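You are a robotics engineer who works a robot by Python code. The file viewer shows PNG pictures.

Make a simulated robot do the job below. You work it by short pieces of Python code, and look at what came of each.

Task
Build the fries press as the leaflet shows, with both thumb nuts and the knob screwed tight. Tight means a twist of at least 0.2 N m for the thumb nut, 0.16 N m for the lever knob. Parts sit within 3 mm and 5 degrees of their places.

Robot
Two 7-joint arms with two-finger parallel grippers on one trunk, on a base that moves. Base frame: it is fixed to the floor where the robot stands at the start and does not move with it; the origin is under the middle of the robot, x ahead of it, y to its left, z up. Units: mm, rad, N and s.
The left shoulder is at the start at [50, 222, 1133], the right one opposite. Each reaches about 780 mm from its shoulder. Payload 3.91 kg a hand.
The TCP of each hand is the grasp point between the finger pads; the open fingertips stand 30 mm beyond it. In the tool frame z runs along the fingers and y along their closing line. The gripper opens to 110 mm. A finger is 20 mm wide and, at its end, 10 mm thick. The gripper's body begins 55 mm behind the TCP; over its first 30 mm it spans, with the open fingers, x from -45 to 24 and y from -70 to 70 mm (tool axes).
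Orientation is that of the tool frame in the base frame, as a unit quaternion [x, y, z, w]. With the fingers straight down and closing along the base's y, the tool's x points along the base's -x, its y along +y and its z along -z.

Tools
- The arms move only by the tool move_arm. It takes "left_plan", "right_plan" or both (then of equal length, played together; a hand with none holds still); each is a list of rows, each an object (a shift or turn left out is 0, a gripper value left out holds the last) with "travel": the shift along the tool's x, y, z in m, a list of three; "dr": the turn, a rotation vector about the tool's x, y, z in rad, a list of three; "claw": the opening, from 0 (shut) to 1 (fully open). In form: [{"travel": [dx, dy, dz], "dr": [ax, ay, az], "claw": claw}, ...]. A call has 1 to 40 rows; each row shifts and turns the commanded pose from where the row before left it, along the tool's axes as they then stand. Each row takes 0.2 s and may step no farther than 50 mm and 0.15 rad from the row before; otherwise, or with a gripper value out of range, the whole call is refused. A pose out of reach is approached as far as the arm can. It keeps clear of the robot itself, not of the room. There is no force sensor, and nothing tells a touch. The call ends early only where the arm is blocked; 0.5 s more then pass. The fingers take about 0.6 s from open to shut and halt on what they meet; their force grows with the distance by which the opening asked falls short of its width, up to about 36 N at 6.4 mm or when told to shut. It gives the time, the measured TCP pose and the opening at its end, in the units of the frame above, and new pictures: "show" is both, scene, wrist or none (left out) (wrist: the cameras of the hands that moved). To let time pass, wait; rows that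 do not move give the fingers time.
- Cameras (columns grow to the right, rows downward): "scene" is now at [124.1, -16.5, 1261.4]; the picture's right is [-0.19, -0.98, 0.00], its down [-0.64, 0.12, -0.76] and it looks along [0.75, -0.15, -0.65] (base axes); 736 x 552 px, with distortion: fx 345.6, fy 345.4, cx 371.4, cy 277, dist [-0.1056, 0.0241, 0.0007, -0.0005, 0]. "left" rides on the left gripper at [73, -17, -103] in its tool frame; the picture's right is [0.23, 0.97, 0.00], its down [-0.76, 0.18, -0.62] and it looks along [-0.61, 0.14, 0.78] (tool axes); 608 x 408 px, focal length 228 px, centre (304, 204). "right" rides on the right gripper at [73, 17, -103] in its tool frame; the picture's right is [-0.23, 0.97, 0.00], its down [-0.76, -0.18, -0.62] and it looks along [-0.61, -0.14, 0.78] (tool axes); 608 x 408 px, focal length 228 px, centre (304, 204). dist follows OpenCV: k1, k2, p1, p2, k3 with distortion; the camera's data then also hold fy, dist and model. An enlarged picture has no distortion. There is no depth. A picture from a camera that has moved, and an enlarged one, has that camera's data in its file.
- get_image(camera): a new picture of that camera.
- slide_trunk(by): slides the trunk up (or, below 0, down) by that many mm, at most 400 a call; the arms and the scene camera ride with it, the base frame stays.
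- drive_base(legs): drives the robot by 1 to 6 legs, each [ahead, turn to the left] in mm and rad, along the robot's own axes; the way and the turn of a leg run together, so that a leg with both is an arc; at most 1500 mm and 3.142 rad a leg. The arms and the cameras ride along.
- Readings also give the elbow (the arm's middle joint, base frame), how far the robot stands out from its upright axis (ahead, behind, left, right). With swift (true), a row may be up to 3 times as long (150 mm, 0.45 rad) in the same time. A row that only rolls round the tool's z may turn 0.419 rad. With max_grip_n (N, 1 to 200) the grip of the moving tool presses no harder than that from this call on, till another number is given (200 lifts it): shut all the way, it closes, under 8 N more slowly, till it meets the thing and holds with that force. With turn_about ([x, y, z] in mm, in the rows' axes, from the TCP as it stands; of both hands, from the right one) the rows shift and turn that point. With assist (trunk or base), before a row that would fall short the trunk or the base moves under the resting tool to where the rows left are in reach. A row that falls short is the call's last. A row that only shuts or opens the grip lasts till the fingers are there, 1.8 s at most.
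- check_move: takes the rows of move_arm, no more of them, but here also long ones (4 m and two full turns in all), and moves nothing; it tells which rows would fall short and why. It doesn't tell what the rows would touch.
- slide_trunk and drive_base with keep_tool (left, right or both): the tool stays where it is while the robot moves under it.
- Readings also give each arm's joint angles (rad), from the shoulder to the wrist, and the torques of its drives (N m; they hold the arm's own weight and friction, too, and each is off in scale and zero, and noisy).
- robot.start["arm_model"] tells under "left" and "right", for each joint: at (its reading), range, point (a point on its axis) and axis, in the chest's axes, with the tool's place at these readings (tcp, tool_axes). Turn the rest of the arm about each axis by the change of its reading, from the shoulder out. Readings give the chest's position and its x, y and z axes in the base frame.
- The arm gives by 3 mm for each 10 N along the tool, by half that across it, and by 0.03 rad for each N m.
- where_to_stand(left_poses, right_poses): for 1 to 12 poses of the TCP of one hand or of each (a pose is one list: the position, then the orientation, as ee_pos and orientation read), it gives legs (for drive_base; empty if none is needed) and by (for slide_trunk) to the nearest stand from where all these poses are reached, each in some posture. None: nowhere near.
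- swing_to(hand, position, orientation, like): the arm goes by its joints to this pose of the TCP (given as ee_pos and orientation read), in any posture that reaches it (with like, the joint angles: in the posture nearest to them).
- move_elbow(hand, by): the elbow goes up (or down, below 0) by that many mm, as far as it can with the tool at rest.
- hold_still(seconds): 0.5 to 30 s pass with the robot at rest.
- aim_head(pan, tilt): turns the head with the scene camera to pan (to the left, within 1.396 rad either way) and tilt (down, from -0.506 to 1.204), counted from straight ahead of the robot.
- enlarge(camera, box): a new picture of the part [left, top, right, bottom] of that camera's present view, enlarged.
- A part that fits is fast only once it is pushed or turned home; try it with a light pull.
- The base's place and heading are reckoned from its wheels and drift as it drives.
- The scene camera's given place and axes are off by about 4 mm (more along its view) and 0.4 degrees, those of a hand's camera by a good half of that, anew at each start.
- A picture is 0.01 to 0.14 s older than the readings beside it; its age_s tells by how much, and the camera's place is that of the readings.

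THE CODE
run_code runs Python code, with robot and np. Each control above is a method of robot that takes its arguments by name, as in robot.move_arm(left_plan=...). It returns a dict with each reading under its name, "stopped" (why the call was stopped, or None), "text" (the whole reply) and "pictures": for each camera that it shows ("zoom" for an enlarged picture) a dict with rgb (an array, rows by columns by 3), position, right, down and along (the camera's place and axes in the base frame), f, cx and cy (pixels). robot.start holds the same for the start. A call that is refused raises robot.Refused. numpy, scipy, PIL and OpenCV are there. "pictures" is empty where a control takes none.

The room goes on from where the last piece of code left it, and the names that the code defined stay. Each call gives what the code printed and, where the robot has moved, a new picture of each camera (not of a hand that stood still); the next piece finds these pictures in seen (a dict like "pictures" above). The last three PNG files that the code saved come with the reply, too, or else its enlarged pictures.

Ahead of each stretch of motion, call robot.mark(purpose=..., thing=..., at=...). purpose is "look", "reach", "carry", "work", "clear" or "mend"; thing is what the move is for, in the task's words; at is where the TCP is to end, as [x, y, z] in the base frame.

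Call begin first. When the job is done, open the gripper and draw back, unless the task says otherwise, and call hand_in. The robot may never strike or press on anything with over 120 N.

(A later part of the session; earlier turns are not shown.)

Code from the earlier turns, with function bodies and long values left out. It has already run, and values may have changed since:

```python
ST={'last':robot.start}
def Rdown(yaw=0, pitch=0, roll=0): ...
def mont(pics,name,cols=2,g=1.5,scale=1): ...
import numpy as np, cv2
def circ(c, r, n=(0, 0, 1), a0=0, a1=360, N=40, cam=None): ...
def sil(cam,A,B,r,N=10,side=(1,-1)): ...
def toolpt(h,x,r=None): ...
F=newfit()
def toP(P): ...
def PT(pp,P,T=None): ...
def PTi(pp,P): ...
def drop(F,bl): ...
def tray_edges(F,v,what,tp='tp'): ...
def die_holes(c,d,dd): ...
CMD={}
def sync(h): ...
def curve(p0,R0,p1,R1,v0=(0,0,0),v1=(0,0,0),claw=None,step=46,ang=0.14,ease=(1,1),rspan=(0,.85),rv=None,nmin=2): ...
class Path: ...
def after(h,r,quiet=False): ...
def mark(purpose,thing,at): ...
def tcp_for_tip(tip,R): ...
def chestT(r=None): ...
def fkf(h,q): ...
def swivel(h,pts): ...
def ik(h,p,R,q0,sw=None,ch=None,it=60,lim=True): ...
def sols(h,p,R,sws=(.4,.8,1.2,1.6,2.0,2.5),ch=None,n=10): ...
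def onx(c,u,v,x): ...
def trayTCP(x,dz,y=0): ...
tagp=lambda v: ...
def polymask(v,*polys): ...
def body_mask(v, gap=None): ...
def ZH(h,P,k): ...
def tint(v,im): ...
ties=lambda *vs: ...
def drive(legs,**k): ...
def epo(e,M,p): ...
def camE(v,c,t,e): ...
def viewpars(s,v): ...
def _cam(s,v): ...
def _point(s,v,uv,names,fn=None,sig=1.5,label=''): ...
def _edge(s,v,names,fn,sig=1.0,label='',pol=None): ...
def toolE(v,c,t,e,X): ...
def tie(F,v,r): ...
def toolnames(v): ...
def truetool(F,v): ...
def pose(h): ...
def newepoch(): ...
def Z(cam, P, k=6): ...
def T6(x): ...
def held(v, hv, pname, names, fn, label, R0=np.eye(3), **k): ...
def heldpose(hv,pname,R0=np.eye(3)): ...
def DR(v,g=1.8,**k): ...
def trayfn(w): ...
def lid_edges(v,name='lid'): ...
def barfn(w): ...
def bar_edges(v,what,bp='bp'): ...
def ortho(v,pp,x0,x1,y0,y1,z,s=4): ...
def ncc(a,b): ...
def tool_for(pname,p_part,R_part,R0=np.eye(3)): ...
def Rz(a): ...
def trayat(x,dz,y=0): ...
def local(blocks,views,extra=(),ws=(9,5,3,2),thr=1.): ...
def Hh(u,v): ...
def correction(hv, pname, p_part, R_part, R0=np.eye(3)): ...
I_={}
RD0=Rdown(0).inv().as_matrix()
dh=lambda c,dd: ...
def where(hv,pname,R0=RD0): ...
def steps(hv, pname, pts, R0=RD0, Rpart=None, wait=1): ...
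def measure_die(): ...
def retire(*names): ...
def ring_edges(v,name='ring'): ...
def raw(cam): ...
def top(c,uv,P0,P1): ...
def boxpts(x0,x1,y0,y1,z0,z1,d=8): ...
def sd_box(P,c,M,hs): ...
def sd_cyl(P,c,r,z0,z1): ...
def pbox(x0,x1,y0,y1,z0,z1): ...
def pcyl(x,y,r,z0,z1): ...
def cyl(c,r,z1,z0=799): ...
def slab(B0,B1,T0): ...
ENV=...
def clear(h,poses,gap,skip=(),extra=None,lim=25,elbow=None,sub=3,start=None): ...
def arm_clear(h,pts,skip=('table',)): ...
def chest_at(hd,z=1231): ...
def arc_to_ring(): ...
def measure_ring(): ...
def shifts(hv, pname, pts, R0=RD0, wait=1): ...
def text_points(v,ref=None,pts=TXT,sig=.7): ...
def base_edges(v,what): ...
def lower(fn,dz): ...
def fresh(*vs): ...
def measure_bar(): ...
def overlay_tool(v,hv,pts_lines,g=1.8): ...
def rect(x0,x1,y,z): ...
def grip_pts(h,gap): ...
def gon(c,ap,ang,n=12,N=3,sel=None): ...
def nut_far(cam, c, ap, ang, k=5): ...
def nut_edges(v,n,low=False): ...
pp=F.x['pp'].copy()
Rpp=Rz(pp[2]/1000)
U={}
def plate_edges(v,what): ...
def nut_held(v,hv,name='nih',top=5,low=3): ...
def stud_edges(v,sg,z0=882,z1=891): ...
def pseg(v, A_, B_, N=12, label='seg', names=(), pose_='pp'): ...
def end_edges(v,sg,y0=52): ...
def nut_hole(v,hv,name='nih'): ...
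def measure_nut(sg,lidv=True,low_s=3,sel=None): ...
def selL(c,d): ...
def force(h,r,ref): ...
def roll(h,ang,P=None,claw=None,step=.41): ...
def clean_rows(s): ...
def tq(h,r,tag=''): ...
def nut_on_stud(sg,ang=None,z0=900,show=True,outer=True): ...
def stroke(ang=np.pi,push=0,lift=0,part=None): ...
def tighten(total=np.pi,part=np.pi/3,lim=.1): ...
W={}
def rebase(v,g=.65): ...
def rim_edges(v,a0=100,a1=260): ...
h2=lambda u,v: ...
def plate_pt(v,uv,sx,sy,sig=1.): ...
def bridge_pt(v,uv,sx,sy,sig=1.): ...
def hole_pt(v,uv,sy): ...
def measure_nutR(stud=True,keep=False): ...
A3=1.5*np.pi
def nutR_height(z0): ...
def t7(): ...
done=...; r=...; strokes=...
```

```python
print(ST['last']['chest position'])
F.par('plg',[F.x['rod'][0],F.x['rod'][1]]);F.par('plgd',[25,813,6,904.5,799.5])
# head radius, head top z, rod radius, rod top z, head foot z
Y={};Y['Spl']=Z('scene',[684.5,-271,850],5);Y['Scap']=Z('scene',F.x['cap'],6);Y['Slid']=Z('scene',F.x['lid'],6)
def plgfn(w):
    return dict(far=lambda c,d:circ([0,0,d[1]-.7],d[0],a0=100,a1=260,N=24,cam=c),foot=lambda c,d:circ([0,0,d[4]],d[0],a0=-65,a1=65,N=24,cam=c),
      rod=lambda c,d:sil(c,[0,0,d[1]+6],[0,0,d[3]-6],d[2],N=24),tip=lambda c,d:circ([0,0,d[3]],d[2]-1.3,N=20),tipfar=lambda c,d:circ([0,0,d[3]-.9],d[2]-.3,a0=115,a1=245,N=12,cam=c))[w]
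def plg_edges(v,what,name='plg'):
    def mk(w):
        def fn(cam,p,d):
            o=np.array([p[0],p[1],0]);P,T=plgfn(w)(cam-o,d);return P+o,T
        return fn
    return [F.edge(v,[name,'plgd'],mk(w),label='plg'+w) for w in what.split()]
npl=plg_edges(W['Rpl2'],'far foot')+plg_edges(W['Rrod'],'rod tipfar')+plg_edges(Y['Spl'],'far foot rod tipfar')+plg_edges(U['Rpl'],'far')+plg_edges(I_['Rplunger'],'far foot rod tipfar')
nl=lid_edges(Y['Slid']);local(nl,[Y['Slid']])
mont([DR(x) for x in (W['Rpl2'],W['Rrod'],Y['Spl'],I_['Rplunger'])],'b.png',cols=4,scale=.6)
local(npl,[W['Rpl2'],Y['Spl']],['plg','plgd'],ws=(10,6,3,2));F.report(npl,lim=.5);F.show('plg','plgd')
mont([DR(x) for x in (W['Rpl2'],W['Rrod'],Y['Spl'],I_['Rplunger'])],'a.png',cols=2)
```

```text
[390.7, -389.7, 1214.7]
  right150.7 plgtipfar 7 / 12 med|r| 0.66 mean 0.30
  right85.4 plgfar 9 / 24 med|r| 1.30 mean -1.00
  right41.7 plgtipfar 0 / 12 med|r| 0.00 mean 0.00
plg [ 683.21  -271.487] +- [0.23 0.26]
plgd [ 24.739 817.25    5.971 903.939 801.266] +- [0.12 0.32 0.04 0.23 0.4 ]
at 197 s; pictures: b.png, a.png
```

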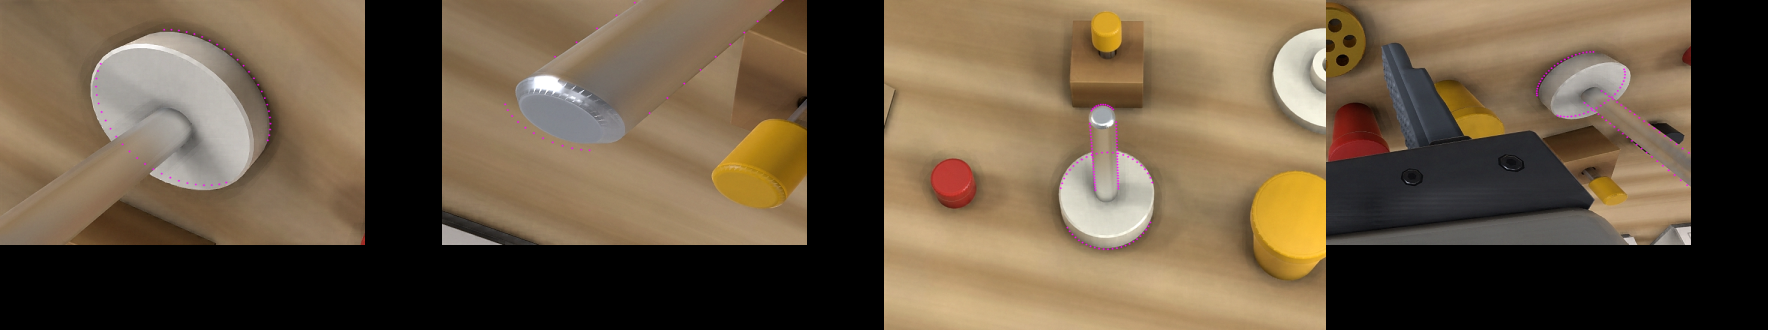

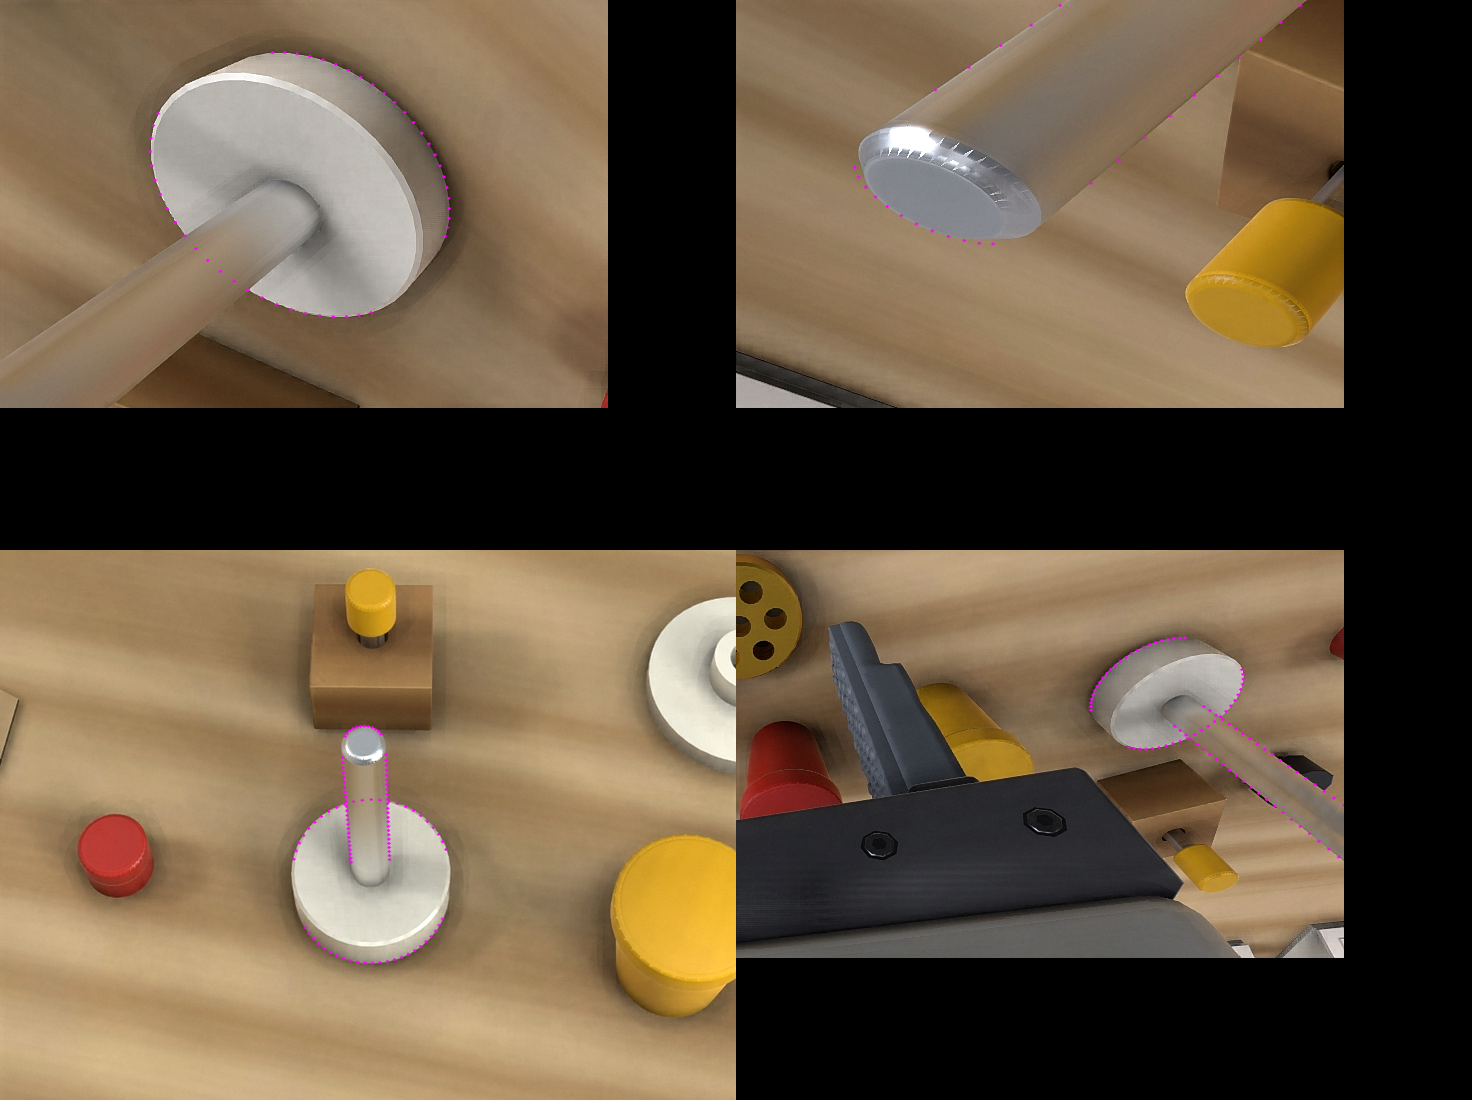

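```python
ENV['nutR']=pcyl(0,-67,13.5,880,898);ENV.pop('nut1',None)
CMD['right']=(CMD['right'][0]+.6*(pose('right')[0]-CMD['right'][0]),CMD['right'][1])
P=Path('right').grip(34/110).by(Rpp.apply([0,-2,20]),n=1).by([0,0,35],n=1);mark('clear','thumb nut',P.end[0]);r=P.go(quiet=True,max_grip_n=200)
pg=F.x['plg'].copy();gP=np.array([pg[0],pg[1],903.7-22+30]);Rg=Rdown(pp[2]/1000)
P=Path('right').curve(gP+[0,0,42],Rg,v0=Rpp.apply([-5,0,105]),v1=(25,-70,85),step=40,claw=34/110,ease=(1,1),rspan=(.08,.9)).wait()
clear('right',P.P+[(gP,Rg)],34,skip=('rod','table'),start=CMD['right'])
mark('reach','plunger',gP)
if 'short' not in P.check()['text']: r=P.go()
```

```text
clearance: 
16 rows: every row is in reach
t 202.4 right [ 681.61  -270.813  954.3  ] err [-1.6  0.7  0.6] [-2. -4. -0.] gap 34.4 
  q [1.147, 0.433, -1.443, 2.098, 1.204, -1.712, 1.948] tq [9.99, 0.35, 4.74, 1.93, -0.07, 0.04, -0.11] elbow [818.3, -524.1, 1108.8] chest z 1223.7 stopped: None
at 202 s; pictures: scene, right
```

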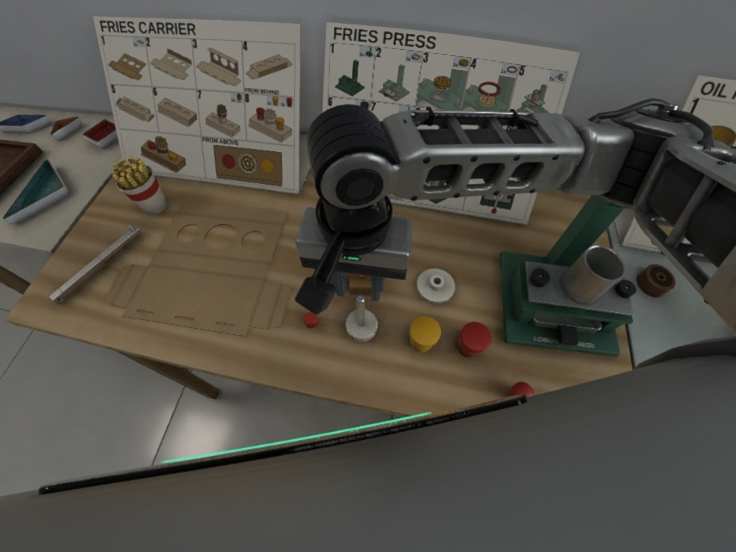

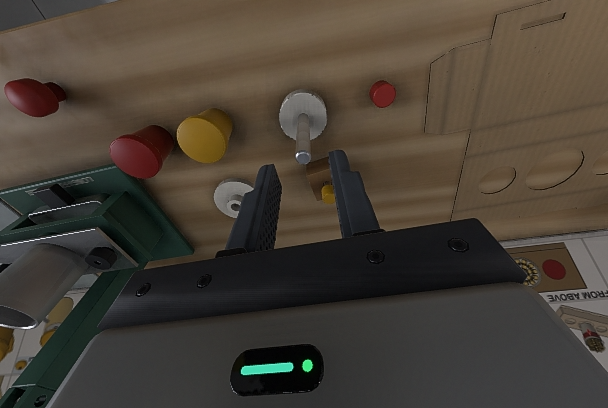

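```python
Y['R']=ZH('right',[pg[0],pg[1],845],2.4);Y['Snut']=Z('scene',PT(pp,[0,0,900]),5)
new=plg_edges(Y['R'],'foot far rod tipfar');local(new,[Y['R']],ws=(14,8,4,2));F.report(new);p,R=truetool(F,Y['R']);print(p,CMD['right'][0])
mont([DR(Y['R']),Y['Snut']],'a.png',g=1.8)
```

```text
right202.4 plgfoot 24 / 24 med|r| 0.14 mean 0.08
  right202.4 plgfar 20 / 24 med|r| 0.22 mean -0.14
  right202.4 plgrod 47 / 48 med|r| 0.32 mean 0.15
  right202.4 plgtipfar 12 / 12 med|r| 0.20 mean 0.51
[ 681.742 -271.018  954.112] [ 683.21  -271.487  953.7  ]
at 202 s; pictures: a.png
```

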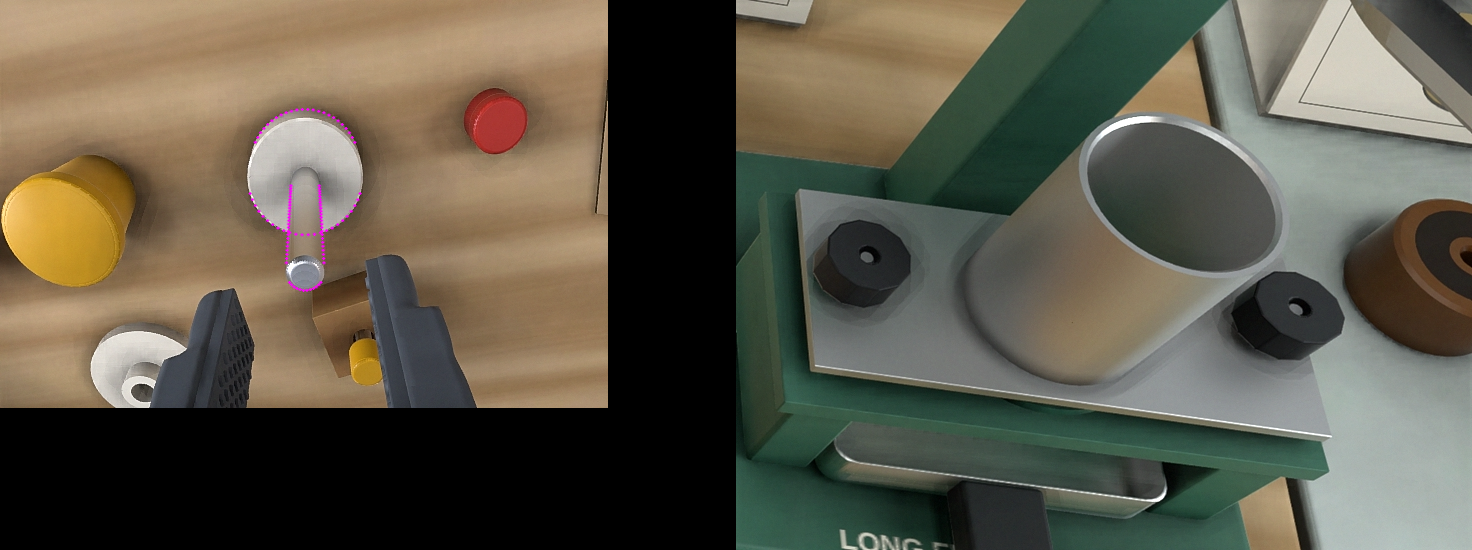

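```python
rebase(Y['R']);P=Path('right')
for dz in (28,12,3,0): P.line(gP+[0,0,dz],Rg,n=1)
mark('reach','plunger',gP);r=P.wait().grip(0).go();retire('plg')
hP=gP[2]-798.7;bc=np.array([*F.x['bp2'][:2],0]);tP=bc+[0,0,950+hP]
plpts=[('head',np.vstack([circ([0,0,z],25,N=16)[0] for z in (hP,hP-18)]+[circ([0,0,hP],12,N=8)[0]]),0)]
for k in ('plunger','rod'): ENV.pop(k,None)
P=Path('right').by([0,0,10],n=1).by([0,0,28],n=1).curve(tP+[0,0,14],Rg,v0=(0,-10,125),v1=Rpp.apply([-15,95,45]),step=34,ease=(0,1)).wait()
clear('right',P.P[1:],12,extra=plpts,skip=('table',));mark('carry','plunger',bc+[0,0,879.2+hP])
if 9<r['right_finger_gap']<13 and 'short' not in P.check()['text']: r=P.go()
```

```text
t 204.0 right [ 683.31  -270.711  911.3  ] err [ 0.1  0.8 -0.4] [ 0. -2. -0.] gap 10.8 
  q [1.065, 0.445, -1.522, 2.032, 1.084, -1.618, 1.899] tq [10.23, 0.3, 4.64, 2.41, -0.1, -0.03, -0.06] elbow [810.6, -531.2, 1095.9] chest z 1232.4 stopped: None
clearance: head-barrel 14 (row 13)
16 rows: every row is in reach
t 207.6 right [ 817.822 -575.918 1076.7  ] err [-1.  -1.3 -0.3] [ 0. -2. -0.] gap 10.7 
  q [1.278, 1.717, -1.15, 2.297, 1.686, -1.637, 0.927] tq [4.18, 2.64, 4.63, -0.51, -0.11, -0.15, -0.01] elbow [675.3, -827.3, 1243.2] chest z 1229.3 stopped: None
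at 208 s; pictures: scene, right
```

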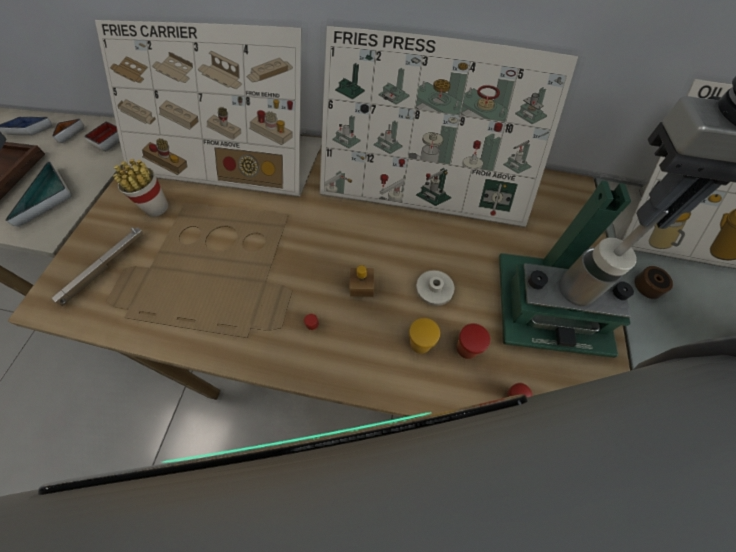

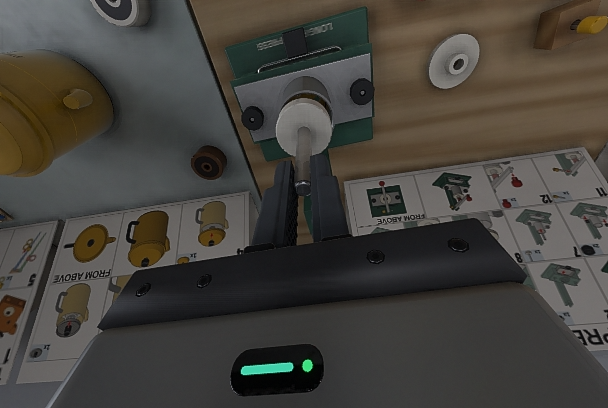

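```python
F.par('pih',[0,0,hP,0,0,0],[2,1,2,30,30,1e-6])
def plh(w):
    def g(c,d):
        P,T=plgfn(w)(c+[0,0,798.7],d);return P-[0,0,798.7],T
    return g
def bar_side(v,z0=900,z1=940): return [F.edge(v,['bp2','brim'],lambda c,p,d:sil(c,[p[0],p[1],z0],[p[0],p[1],z1],d[1],N=12),label='barSide')]
def press_view(v,s):
    # landmarks of the half-built press for a hand view from the front and for the scene view
    return plate_edges(v,'F L R')+text_points(v)+text_points(s)+plate_edges(s,'L_')+bar_side(s)
def measure_plg():
    v=ZH('right',PT(pp,[-15,0,900]),3);vh=ZH('right',toolpt('right',[0,0,65]),3);s=Z('scene',PT(pp,[-10,0,925]),3.6);fresh(v,s)
    drop(F,[b for b in F.blocks if 'pih' in b['names']]);F.par('pih',F.x['pih'],[2,1,2,30,30,1e-6])
    nt=[held(vh,v,'pih',['plgd'],plh(w),'pl'+w,RD0) for w in ('far','rod')]+[held(s,v,'pih',['plgd'],plh(w),'pl'+w,RD0) for w in ('far','foot')]
    new=press_view(v,s)
    local(new,[v,s],[],ws=(10,5,3));local(new+nt,[v,s],['pih'],ws=(10,6,3,2));F.report(new+nt,lim=.6);F.show('pih');where(v,'pih');print('barrel',PTi(pp,bc))
    mont([DR(v),DR(vh),DR(s)],'a.png',cols=3,scale=.85);return v
v=measure_plg()
```

```text
pih [  0.191  -0.005 113.266   2.177  -9.987   0.   ] +- [ 0.39  0.24  0.57  5.58 11.19  0.  ]
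pih in press frame [ -1.987  -1.854 963.373] tilt [-0.001 -0.014  0.001]
barrel [-0.39   0.254  0.   ]
at 208 s; pictures: a.png
```

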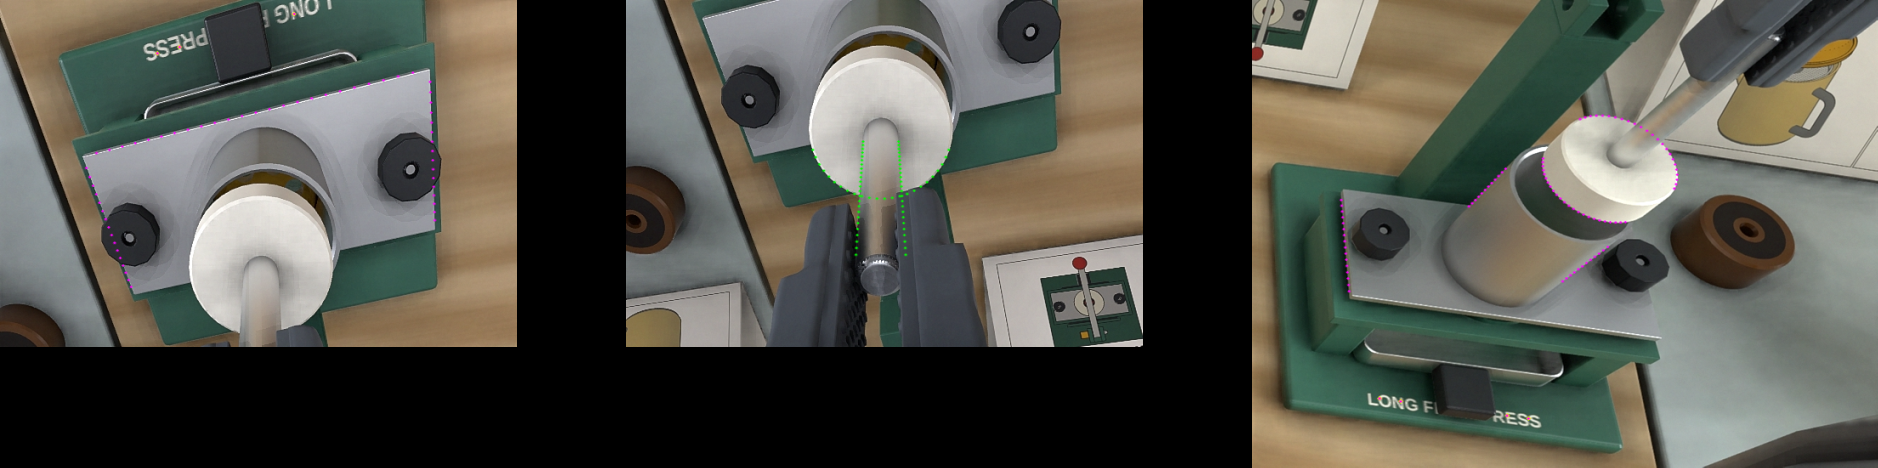

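```python
bx,by=PTi(pp,bc)[:2];r=shifts(v,'pih',[[bx-.2,by-.3,959],[bx-.2,by-.3,955],[bx-.2,by-.3,952]]).go()
```

```text
t 208.6 right [ 820.219 -572.817 1065.6  ] err [ 0.4 -0.2 -0. ] [-2. -2. -0.] gap 10.7 
  q [1.255, 1.705, -1.173, 2.295, 1.656, -1.604, 0.935] tq [3.67, 3.36, 4.47, -0.55, -0.19, 0.02, -0.08] elbow [677.0, -821.7, 1243.4] chest z 1229.3 stopped: None
at 209 s; pictures: scene, right
```

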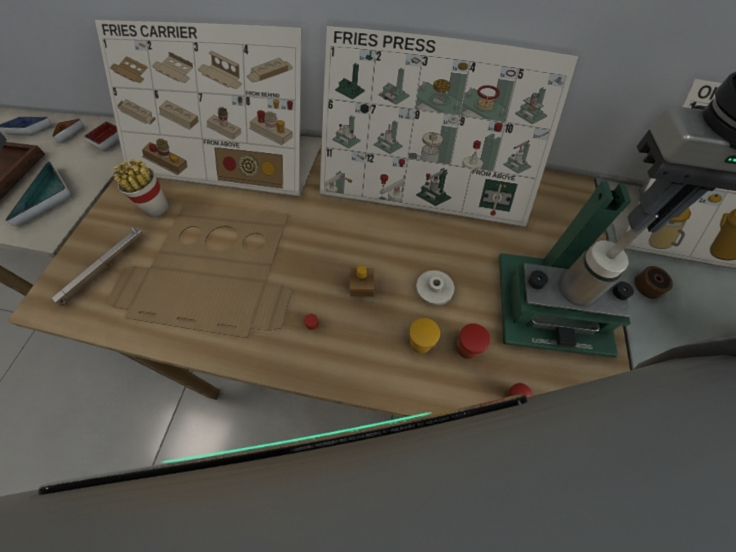

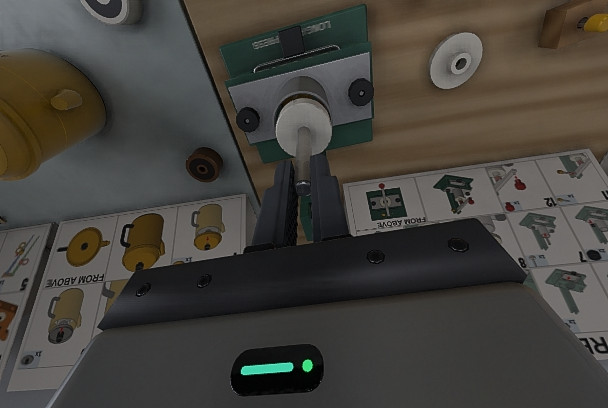

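```python
v=measure_plg()
```

```text
pih [  0.297  -0.05  113.223   4.028 -14.315   0.   ] +- [ 0.38  0.24  0.58  5.63 11.89  0.  ]
pih in press frame [  0.766   1.123 952.135] tilt [-0.002 -0.017  0.001]
barrel [-0.39   0.254  0.   ]
at 209 s; pictures: a.png
```

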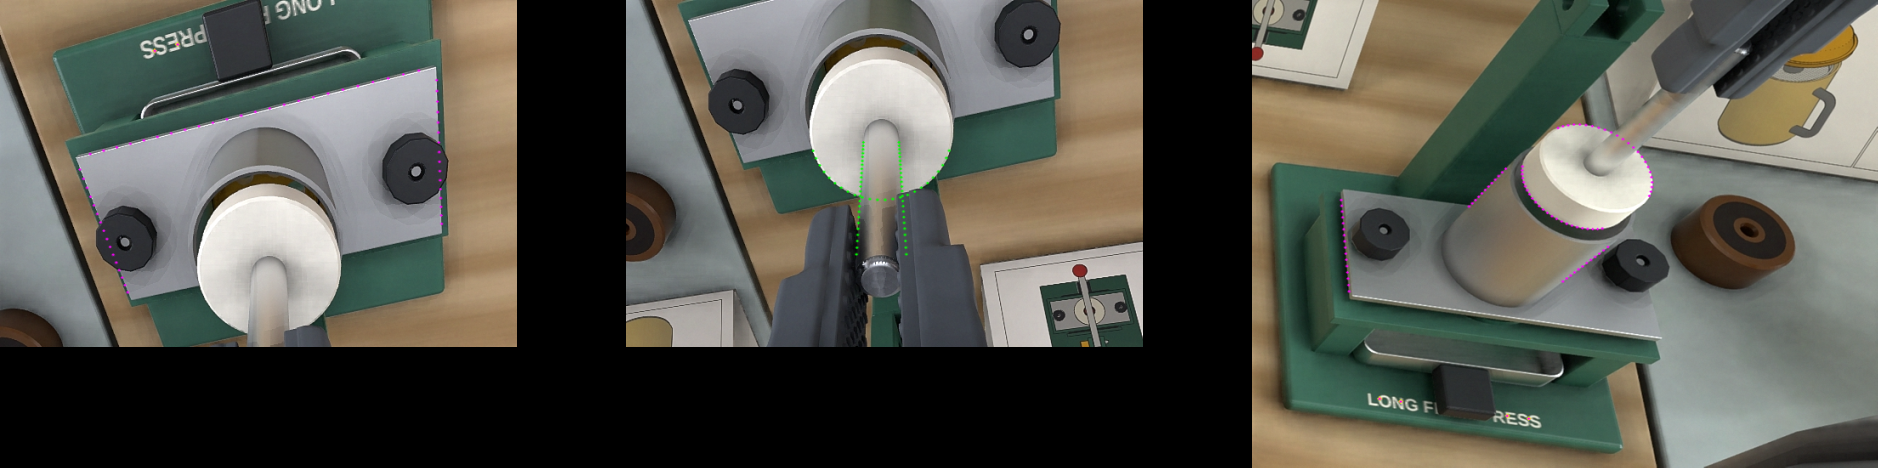

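```python
ref=ST['last'];cx_,cy_=bx+.4,by+.3
P=shifts(v,'pih',[[cx_,cy_,951],[cx_,cy_,947],[cx_,cy_,940]]);r=P.go(quiet=True);tq('right',r)
if force('right',r,ref)[2]<5:
    P=Path('right')
    for dz in (10,15,15,12,6,2.8): P.by([0,0,-dz],n=1)
    r=P.wait().go(quiet=True);tq('right',r);print(r['right_joint torques'])
```

```text
t 209.7 pos [  -0.2    1.3 1053.9] lag [-2. -4. -0.] q7 0.932 tq7 -0.07 gap 10.7 F [ 0.1 -0.3  0.6] 
 t 211.3 pos [ -0.1   0.8 992.9] lag [-2. -4. -0.] q7 0.949 tq7 0.01 gap 10.7 F [ 0.8  0.1 -1.6] 
[3.96, 4.3, 4.5, 0.1, -0.12, -0.01, 0.01]
at 211 s; pictures: scene, right
```

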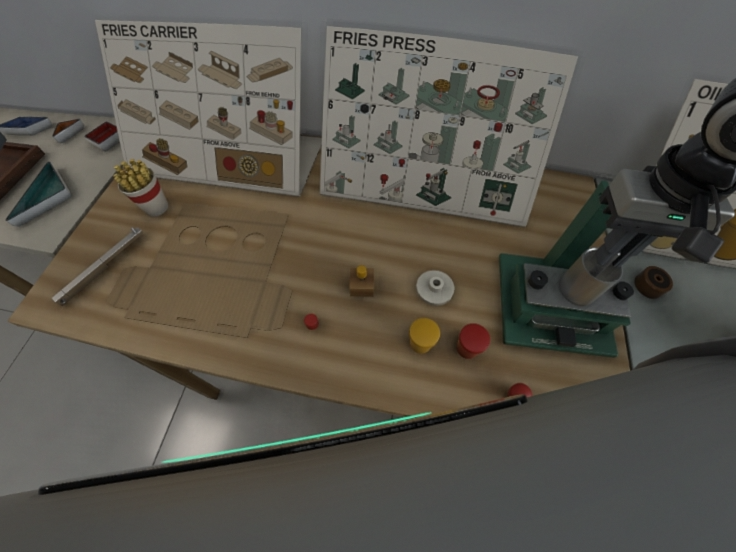

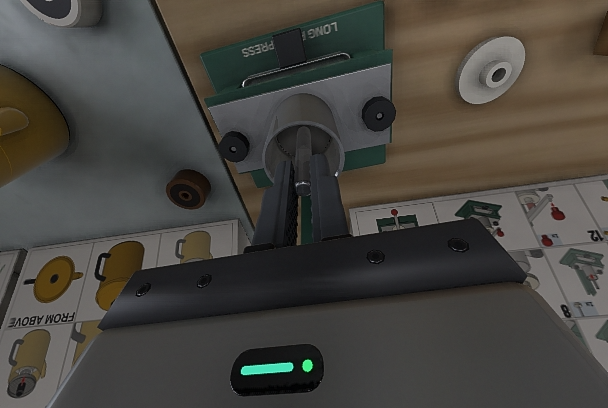

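```python
v=ZH('right',PT(pp,[-15,0,900]),2);vh=ZH('right',toolpt('right',[0,0,45]),3);s=Z('scene',PT(pp,[-10,0,925]),3.6);fresh(v,s)
new=plate_edges(v,'F L R')+text_points(v);local(new,[v],[],ws=(10,5,3));where(v,'pih');p,R=heldpose(v,'pih',RD0);print('rod top',PTi(pp,p+R.apply([0,0,105])))
mont([DR(v),vh,s],'a.png',cols=3,scale=.85)
```

```text
pih in press frame [ -0.296   0.674 878.722] tilt [-0.001 -0.018  0.001]
rod top [ -2.165   0.827 983.705]
at 211 s; pictures: a.png
```

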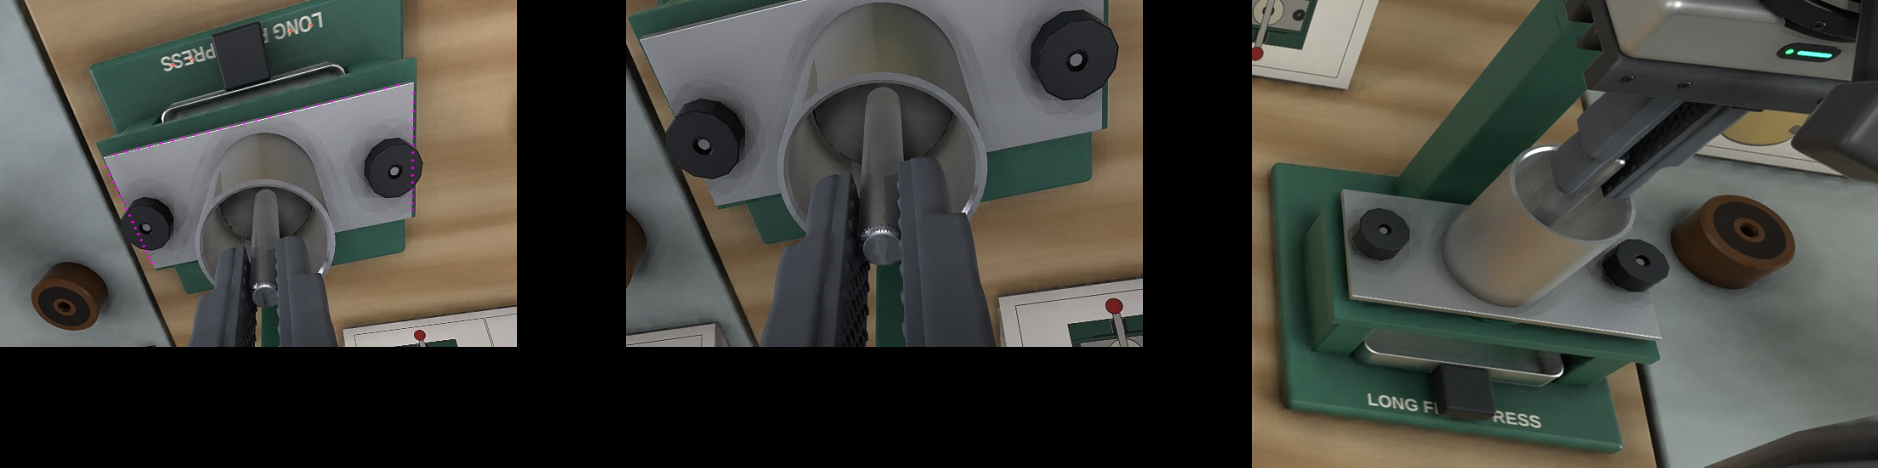

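```python
drop(F,[b for b in F.blocks if 'pih' in b['names']]);ENV['rod']=pcyl(0,0,6,950,984.2)
P=Path('right').grip(36/110).by([0,0,12],n=1).by([0,0,22],n=1);mark('clear','plunger',P.end[0]);r=P.go(quiet=True)
ld=F.x['lid'].copy();gL=ld+[0,0,30-11]
P=Path('right').curve(gL+[0,0,32],Rg,v0=Rpp.apply([0,70,40]),v1=(0,-10,120),step=40,claw=40/110,ease=(0,1)).wait()
clear('right',P.P+[(gL,Rg)],40,skip=('lid','table'),start=CMD['right']);mark('reach','lid',gL)
if 'short' not in P.check()['text']: r=P.go()
```

```text
clearance: finger-rod 16 (row 0)
10 rows: every row is in reach
t 214.9 right [ 795.276 -366.234  871.7  ] err [ 0.5  0.4 -0.5] [-6. -1. -0.] gap 39.6 
  q [1.021, 0.848, -1.506, 1.967, 1.098, -1.388, 1.484] tq [9.58, 2.74, 4.47, 2.51, -0.16, 0.07, -0.07] elbow [803.7, -650.5, 1121.4] chest z 1232.0 stopped: None
at 215 s; pictures: scene, right
```

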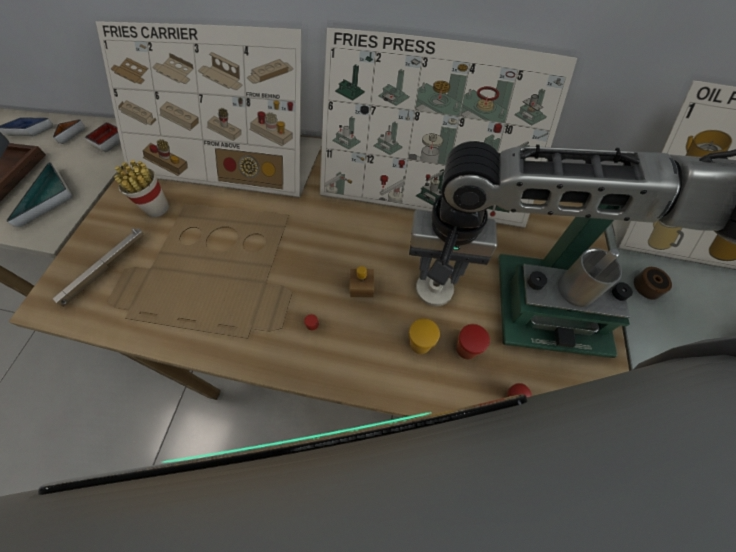

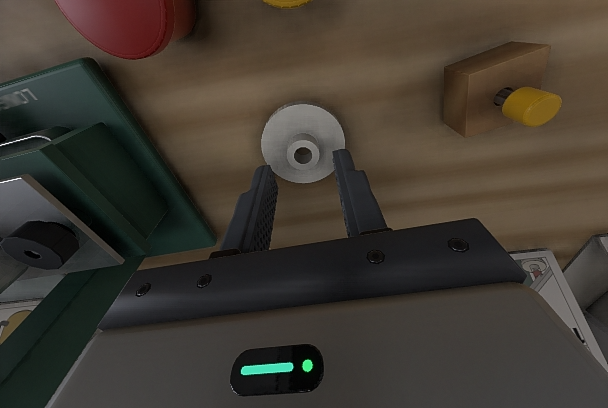

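```python
A2={};A2['R']=ZH('right',ld-[0,0,8],3.5);A2['S']=Z('scene',PT(pp,[-10,0,925]),3.6);A2['Srod']=Z('scene',PT(pp,[0,0,965]),6);A2['Rrod']=Z('right',PT(pp,[0,0,950]),2)
new=lid_edges(A2['R']);local(new,[A2['R']],ws=(14,8,4,2));F.report(new);p,R=truetool(F,A2['R']);print(p,CMD['right'][0])
F.par('rodp',PT(pp,[-.3,.6,984.2]),[1.2,1.2,1])
def rod_edges(v,z0=956,z1=980,tip=True):
    return [F.edge(v,['rodp'],lambda c,p:sil(c,[p[0],p[1],z0],[p[0],p[1],z1],5.97,N=12),label='rodSide')]+([F.edge(v,['rodp'],lambda c,p:circ(p-[0,0,1.2],5.75,a0=125,a1=235,N=10,cam=c),label='rodTip')] if tip else [])
ns=text_points(A2['S'])+plate_edges(A2['S'],'L_')+bar_side(A2['S'])+rim_edges(A2['Srod'],100,170);local(ns,[A2['S']],ws=(10,5,3))
nr=rod_edges(A2['Srod']);local(nr,[],['rodp'],ws=(8,5,3));F.report(ns+nr,lim=.5);print(PTi(pp,F.x['rodp']))
mont([DR(A2['R']),DR(A2['Srod'])],'a.png')
```

```text
right214.9 lidHole 24 / 24 med|r| 0.16 mean -0.17
  right214.9 lidBoss 15 / 16 med|r| 0.11 mean -0.08
  right214.9 lidTop 39 / 48 med|r| 0.28 mean 0.21
[ 795.275 -366.379  871.849] [ 794.811 -366.658  872.178]
[ -0.951   0.943 983.771]
at 215 s; pictures: a.png
```

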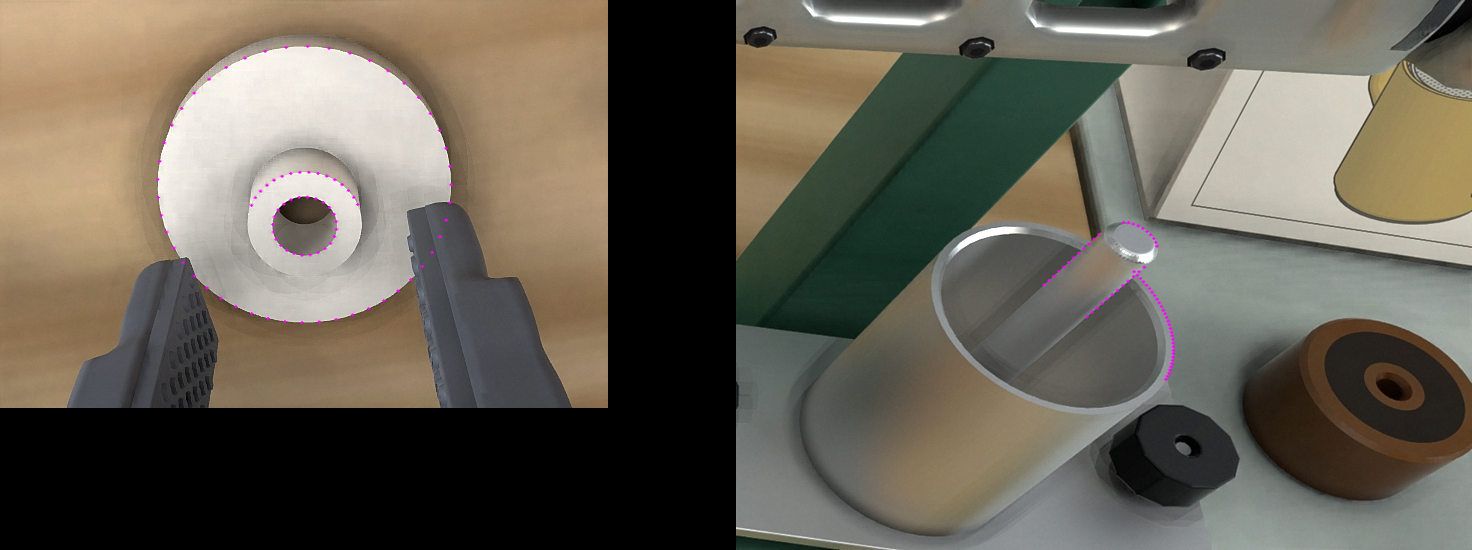

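```python
rebase(A2['R']);P=Path('right')
for dz in (19,6,0): P.line(gL+[0,0,dz],Rg,n=1,claw=34/110)
mark('reach','lid',gL);r=P.wait().grip(0).go();retire('lid');ENV.pop('lid',None)
hL=gL[2]-798.7;rp=F.x['rodp'].copy();tL=np.array([rp[0],rp[1],984+hL])
lidpts=[('lid',np.vstack([circ([0,0,z],32.5,N=16)[0] for z in (hL,hL-10)]+[circ([0,0,hL],rr,N=12)[0] for rr in (5,12,22)]),0)]
P=Path('right').by([0,0,10],n=1).by([0,0,28],n=1).curve(tL+[0,0,14],Rg,v0=Rpp.apply([-5,0,135]),v1=Rpp.apply([-10,105,60]),step=34,ease=(0,1)).wait()
clear('right',P.P[1:],24,extra=lidpts,skip=('table',));mark('carry','lid',bc+[0,0,946+hL])
if 21<r['right_finger_gap']<25 and 'short' not in P.check()['text']: r=P.go()
```

```text
t 216.4 right [ 793.577 -367.035  839.5  ] err [-1.2 -0.4 -0.7] [-4. -0. -2.] gap 22.6 
  q [0.963, 0.824, -1.531, 1.902, 1.04, -1.326, 1.47] tq [10.08, 3.08, 4.54, 2.56, -0.07, -0.03, -0.01] elbow [800.1, -646.5, 1110.0] chest z 1231.9 stopped: None
clearance: lid-rod 14 (row 11)
14 rows: every row is in reach
t 219.4 right [ 816.623 -578.619 1038.   ] err [-1.5 -4.5 -1.5] [-6. -1. -0.] gap 22.6 
  q [1.206, 1.73, -1.244, 2.306, 1.592, -1.504, 0.92] tq [3.77, 3.46, 4.46, 0.19, -0.15, -0.16, 0.0] elbow [668.3, -830.1, 1245.7] chest z 1229.8 stopped: None
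at 219 s; pictures: scene, right
```

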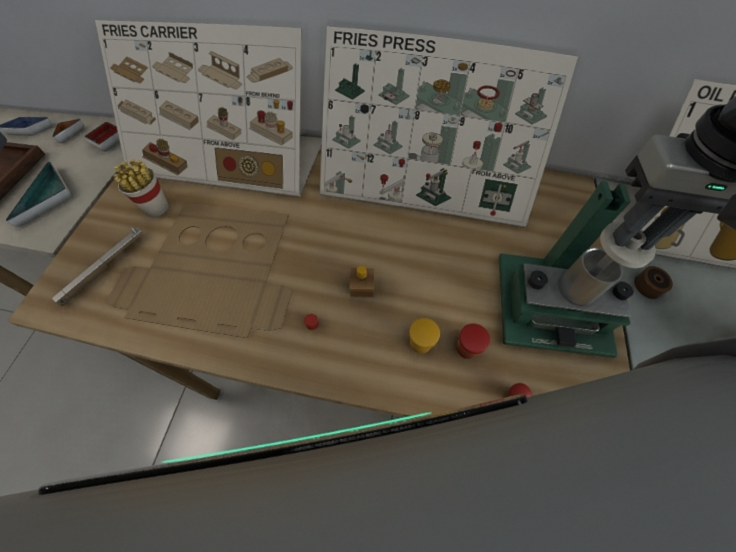

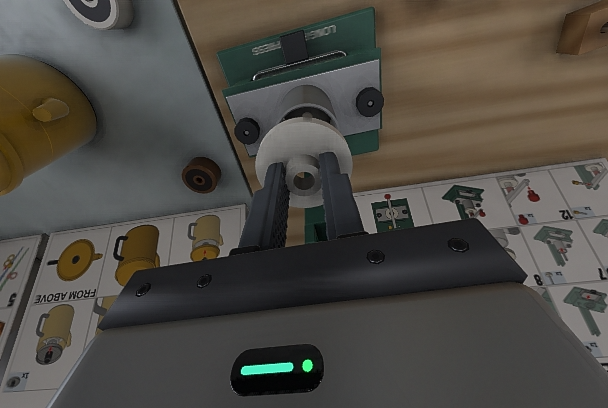

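```python
F.par('lih',[0,0,19,0,0,0],[2,1,2,30,30,1e-6])
lidf=dict(hole=lambda c,d:circ([0,0,0],d[0],N=24),top=lambda c,d:circ([0,0,-d[3]],d[2],N=64),far=lambda c,d:circ([0,0,-d[3]],d[2],a0=100,a1=260,N=24,cam=c),near=lambda c,d:circ([0,0,-d[3]],d[2],a0=-50,a1=50,N=24,cam=c))
def measure_lid(zr=(956,980),hand_rod=True):
    v=ZH('right',PT(pp,[-15,0,900]),2.4);vh=ZH('right',toolpt('right',[0,0,42]),2.6);s=Z('scene',PT(pp,[-10,0,925]),3.6);s2=Z('scene',PT(pp,[0,0,990]),6);fresh(v,s)
    drop(F,[b for b in F.blocks if 'lih' in b['names']]);F.par('lih',F.x['lih'],[2,1,2,30,30,1e-6])
    nt=[held(vh,v,'lih',['lidd'],lidf[w],'lid'+w,RD0) for w in ('hole','top')]+[held(s2,v,'lih',['lidd'],lidf[w],'lid'+w,RD0) for w in ('near',)]
    new=press_view(v,s);nr=rod_edges(s2,*zr,tip=False)+(rod_edges(vh,925,945,False) if hand_rod else [])
    local(new,[v,s],[],ws=(10,5,3));local(new+nt+nr,[v,s],['lih','rodp'],ws=(10,6,3,2));F.report(new+nt+nr,lim=.6);F.show('lih');p,R=where(v,'lih');print('lid foot',PTi(pp,p+R.apply([0,0,-22.5])),'rod',PTi(pp,F.x['rodp']))
    mont([DR(v),DR(vh),DR(s2)],'a.png',cols=3,scale=.85);return v
v=measure_lid(hand_rod=False)
```

```text
lih [-1.061 -0.15  18.954  6.509 -4.741  0.   ] +- [ 0.22  0.13  0.39 10.33  8.84  0.  ]
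lih in press frame [  -1.804   -3.003 1018.875] tilt [ 0.    -0.004  0.001]
lid foot [ -1.705  -2.995 996.375] rod [ -1.005   0.978 983.824]
at 219 s; pictures: a.png
```

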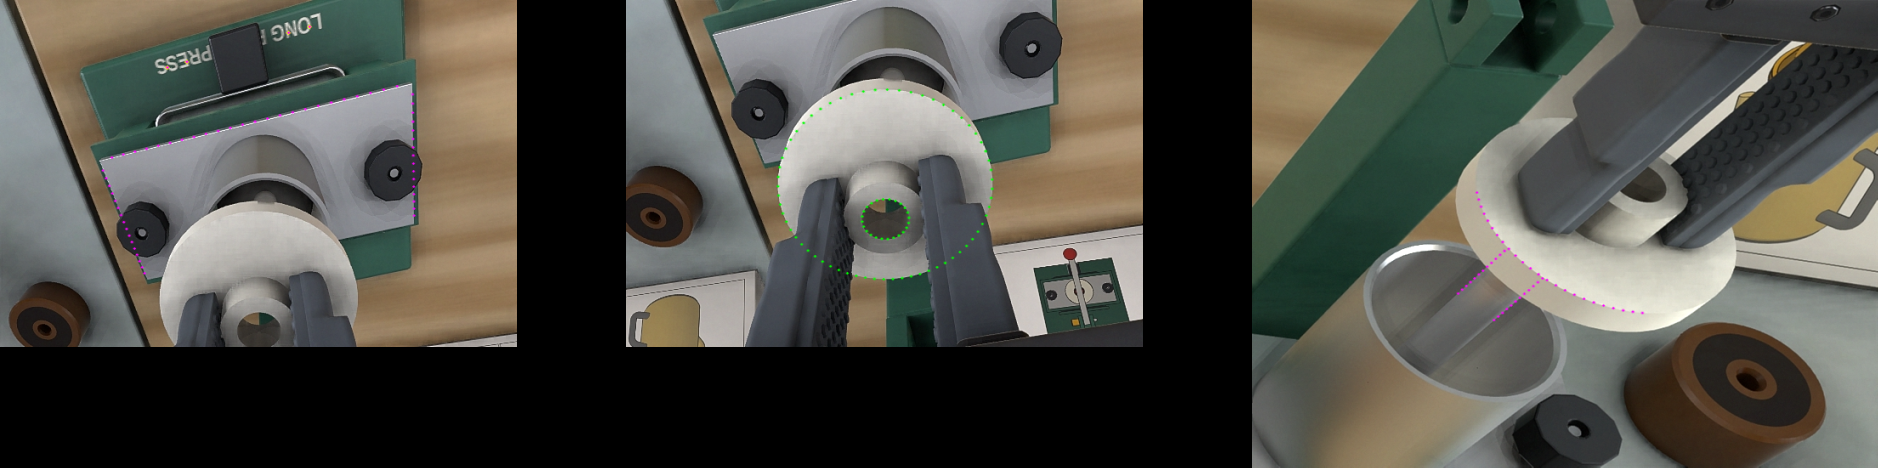

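```python
rx,ry=-.8,.8;r=shifts(v,'lih',[[rx,ry-.6,993+22.5],[rx,ry-.6,989+22.5],[rx,ry-.6,986+22.5]]).go()
```

```text
t 220.3 right [ 817.719 -572.418 1027.8  ] err [-0.8 -1.7 -1.3] [-4. -0. -0.] gap 22.6 
  q [1.187, 1.705, -1.26, 2.302, 1.564, -1.482, 0.939] tq [3.93, 3.61, 4.2, -0.24, -0.13, 0.03, -0.01] elbow [676.3, -823.9, 1243.8] chest z 1229.8 stopped: None
at 220 s; pictures: scene, right
```

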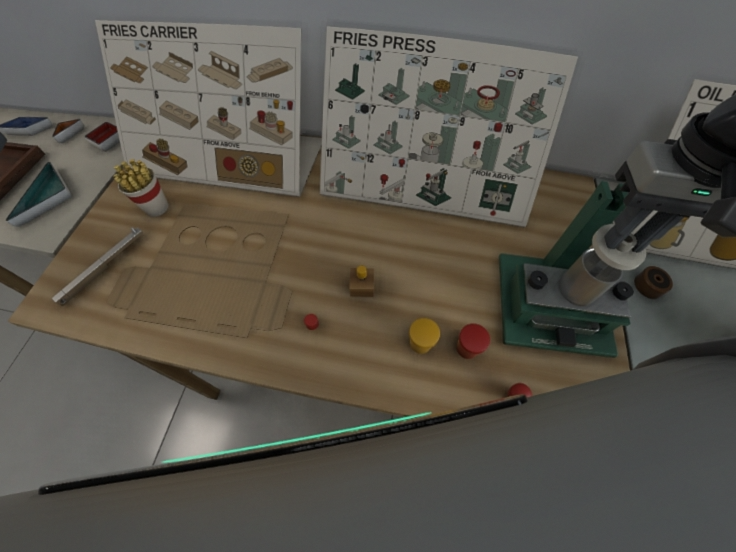

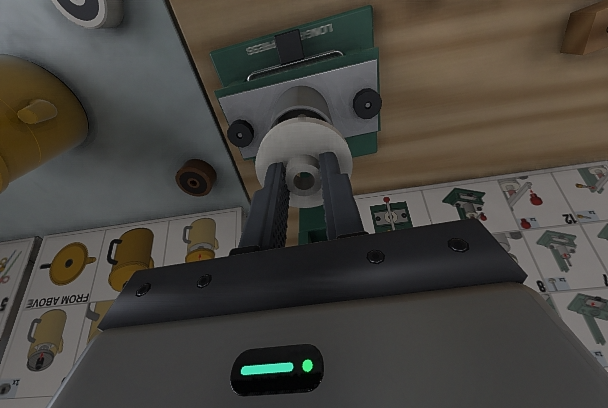

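```python
v=measure_lid(zr=(935,958),hand_rod=False)
```

```text
right220.3 plR 11 / 16 med|r| 0.80 mean 0.37
lih [-0.971 -0.159 18.701  3.394 -3.325  0.   ] +- [ 0.23  0.13  0.39 10.31  8.94  0.  ]
lih in press frame [   0.203    2.148 1009.218] tilt [ 0.001 -0.003  0.002]
lid foot [  0.271   2.169 986.718] rod [ -1.036   1.006 983.859]
at 220 s; pictures: a.png
```

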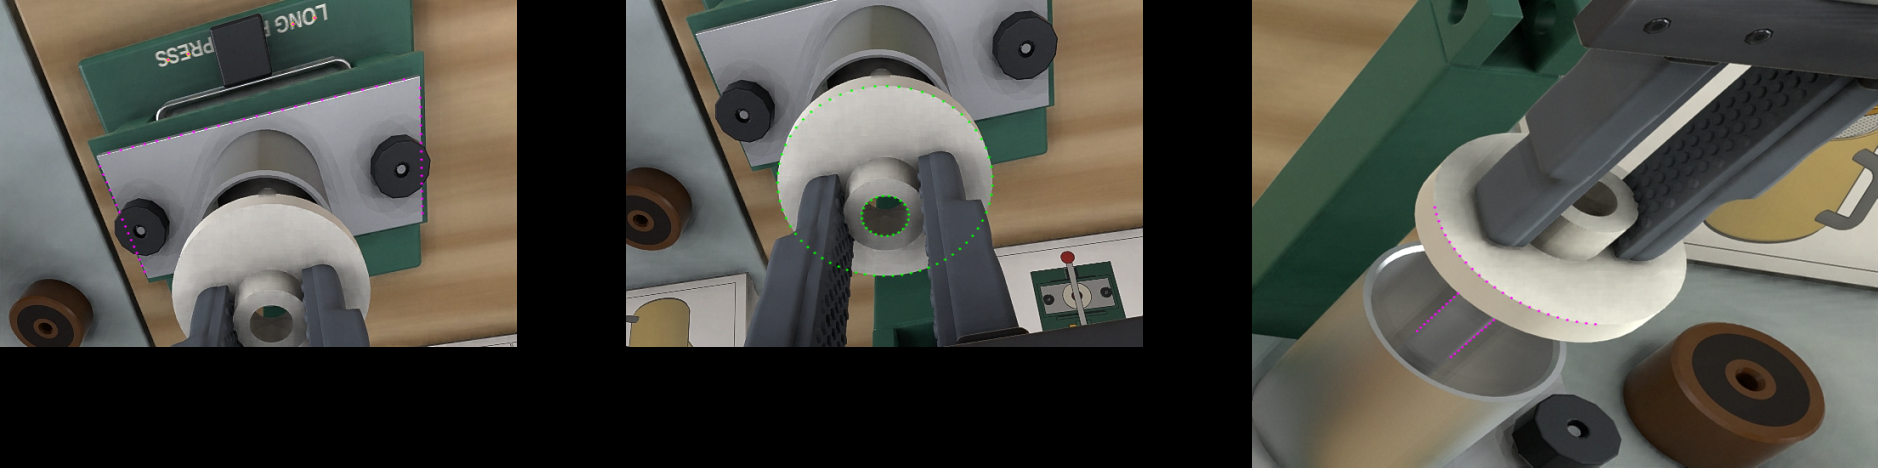

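```python
ref=ST['last'];P=shifts(v,'lih',[[-.6,1.0,985.5+22.5],[-.6,1.0,982+22.5],[-.6,1.0,978+22.5],[-.6,1.0,973+22.5]]);r=P.go(quiet=True);tq('right',r)
if force('right',r,ref)[2]<4:
    P=Path('right').by(Rpp.apply([.1,-.4,-9]),n=1).by([0,0,-8],n=1).by([0,0,-4],n=1);r=P.wait().go(quiet=True);tq('right',r)
```

```text
t 221.5 pos [  -1.7    2.  1015.2] lag [-6. -1. -0.] q7 0.944 tq7 -0.07 gap 22.6 F [ 0.6  0.  -1.3] 
 t 222.5 pos [ -0.8   1.2 994.1] lag [-6. -1. -0.] q7 0.948 tq7 -0.08 gap 22.6 F [ 0.7  0.3 -1.9]
at 223 s; pictures: scene, right
```

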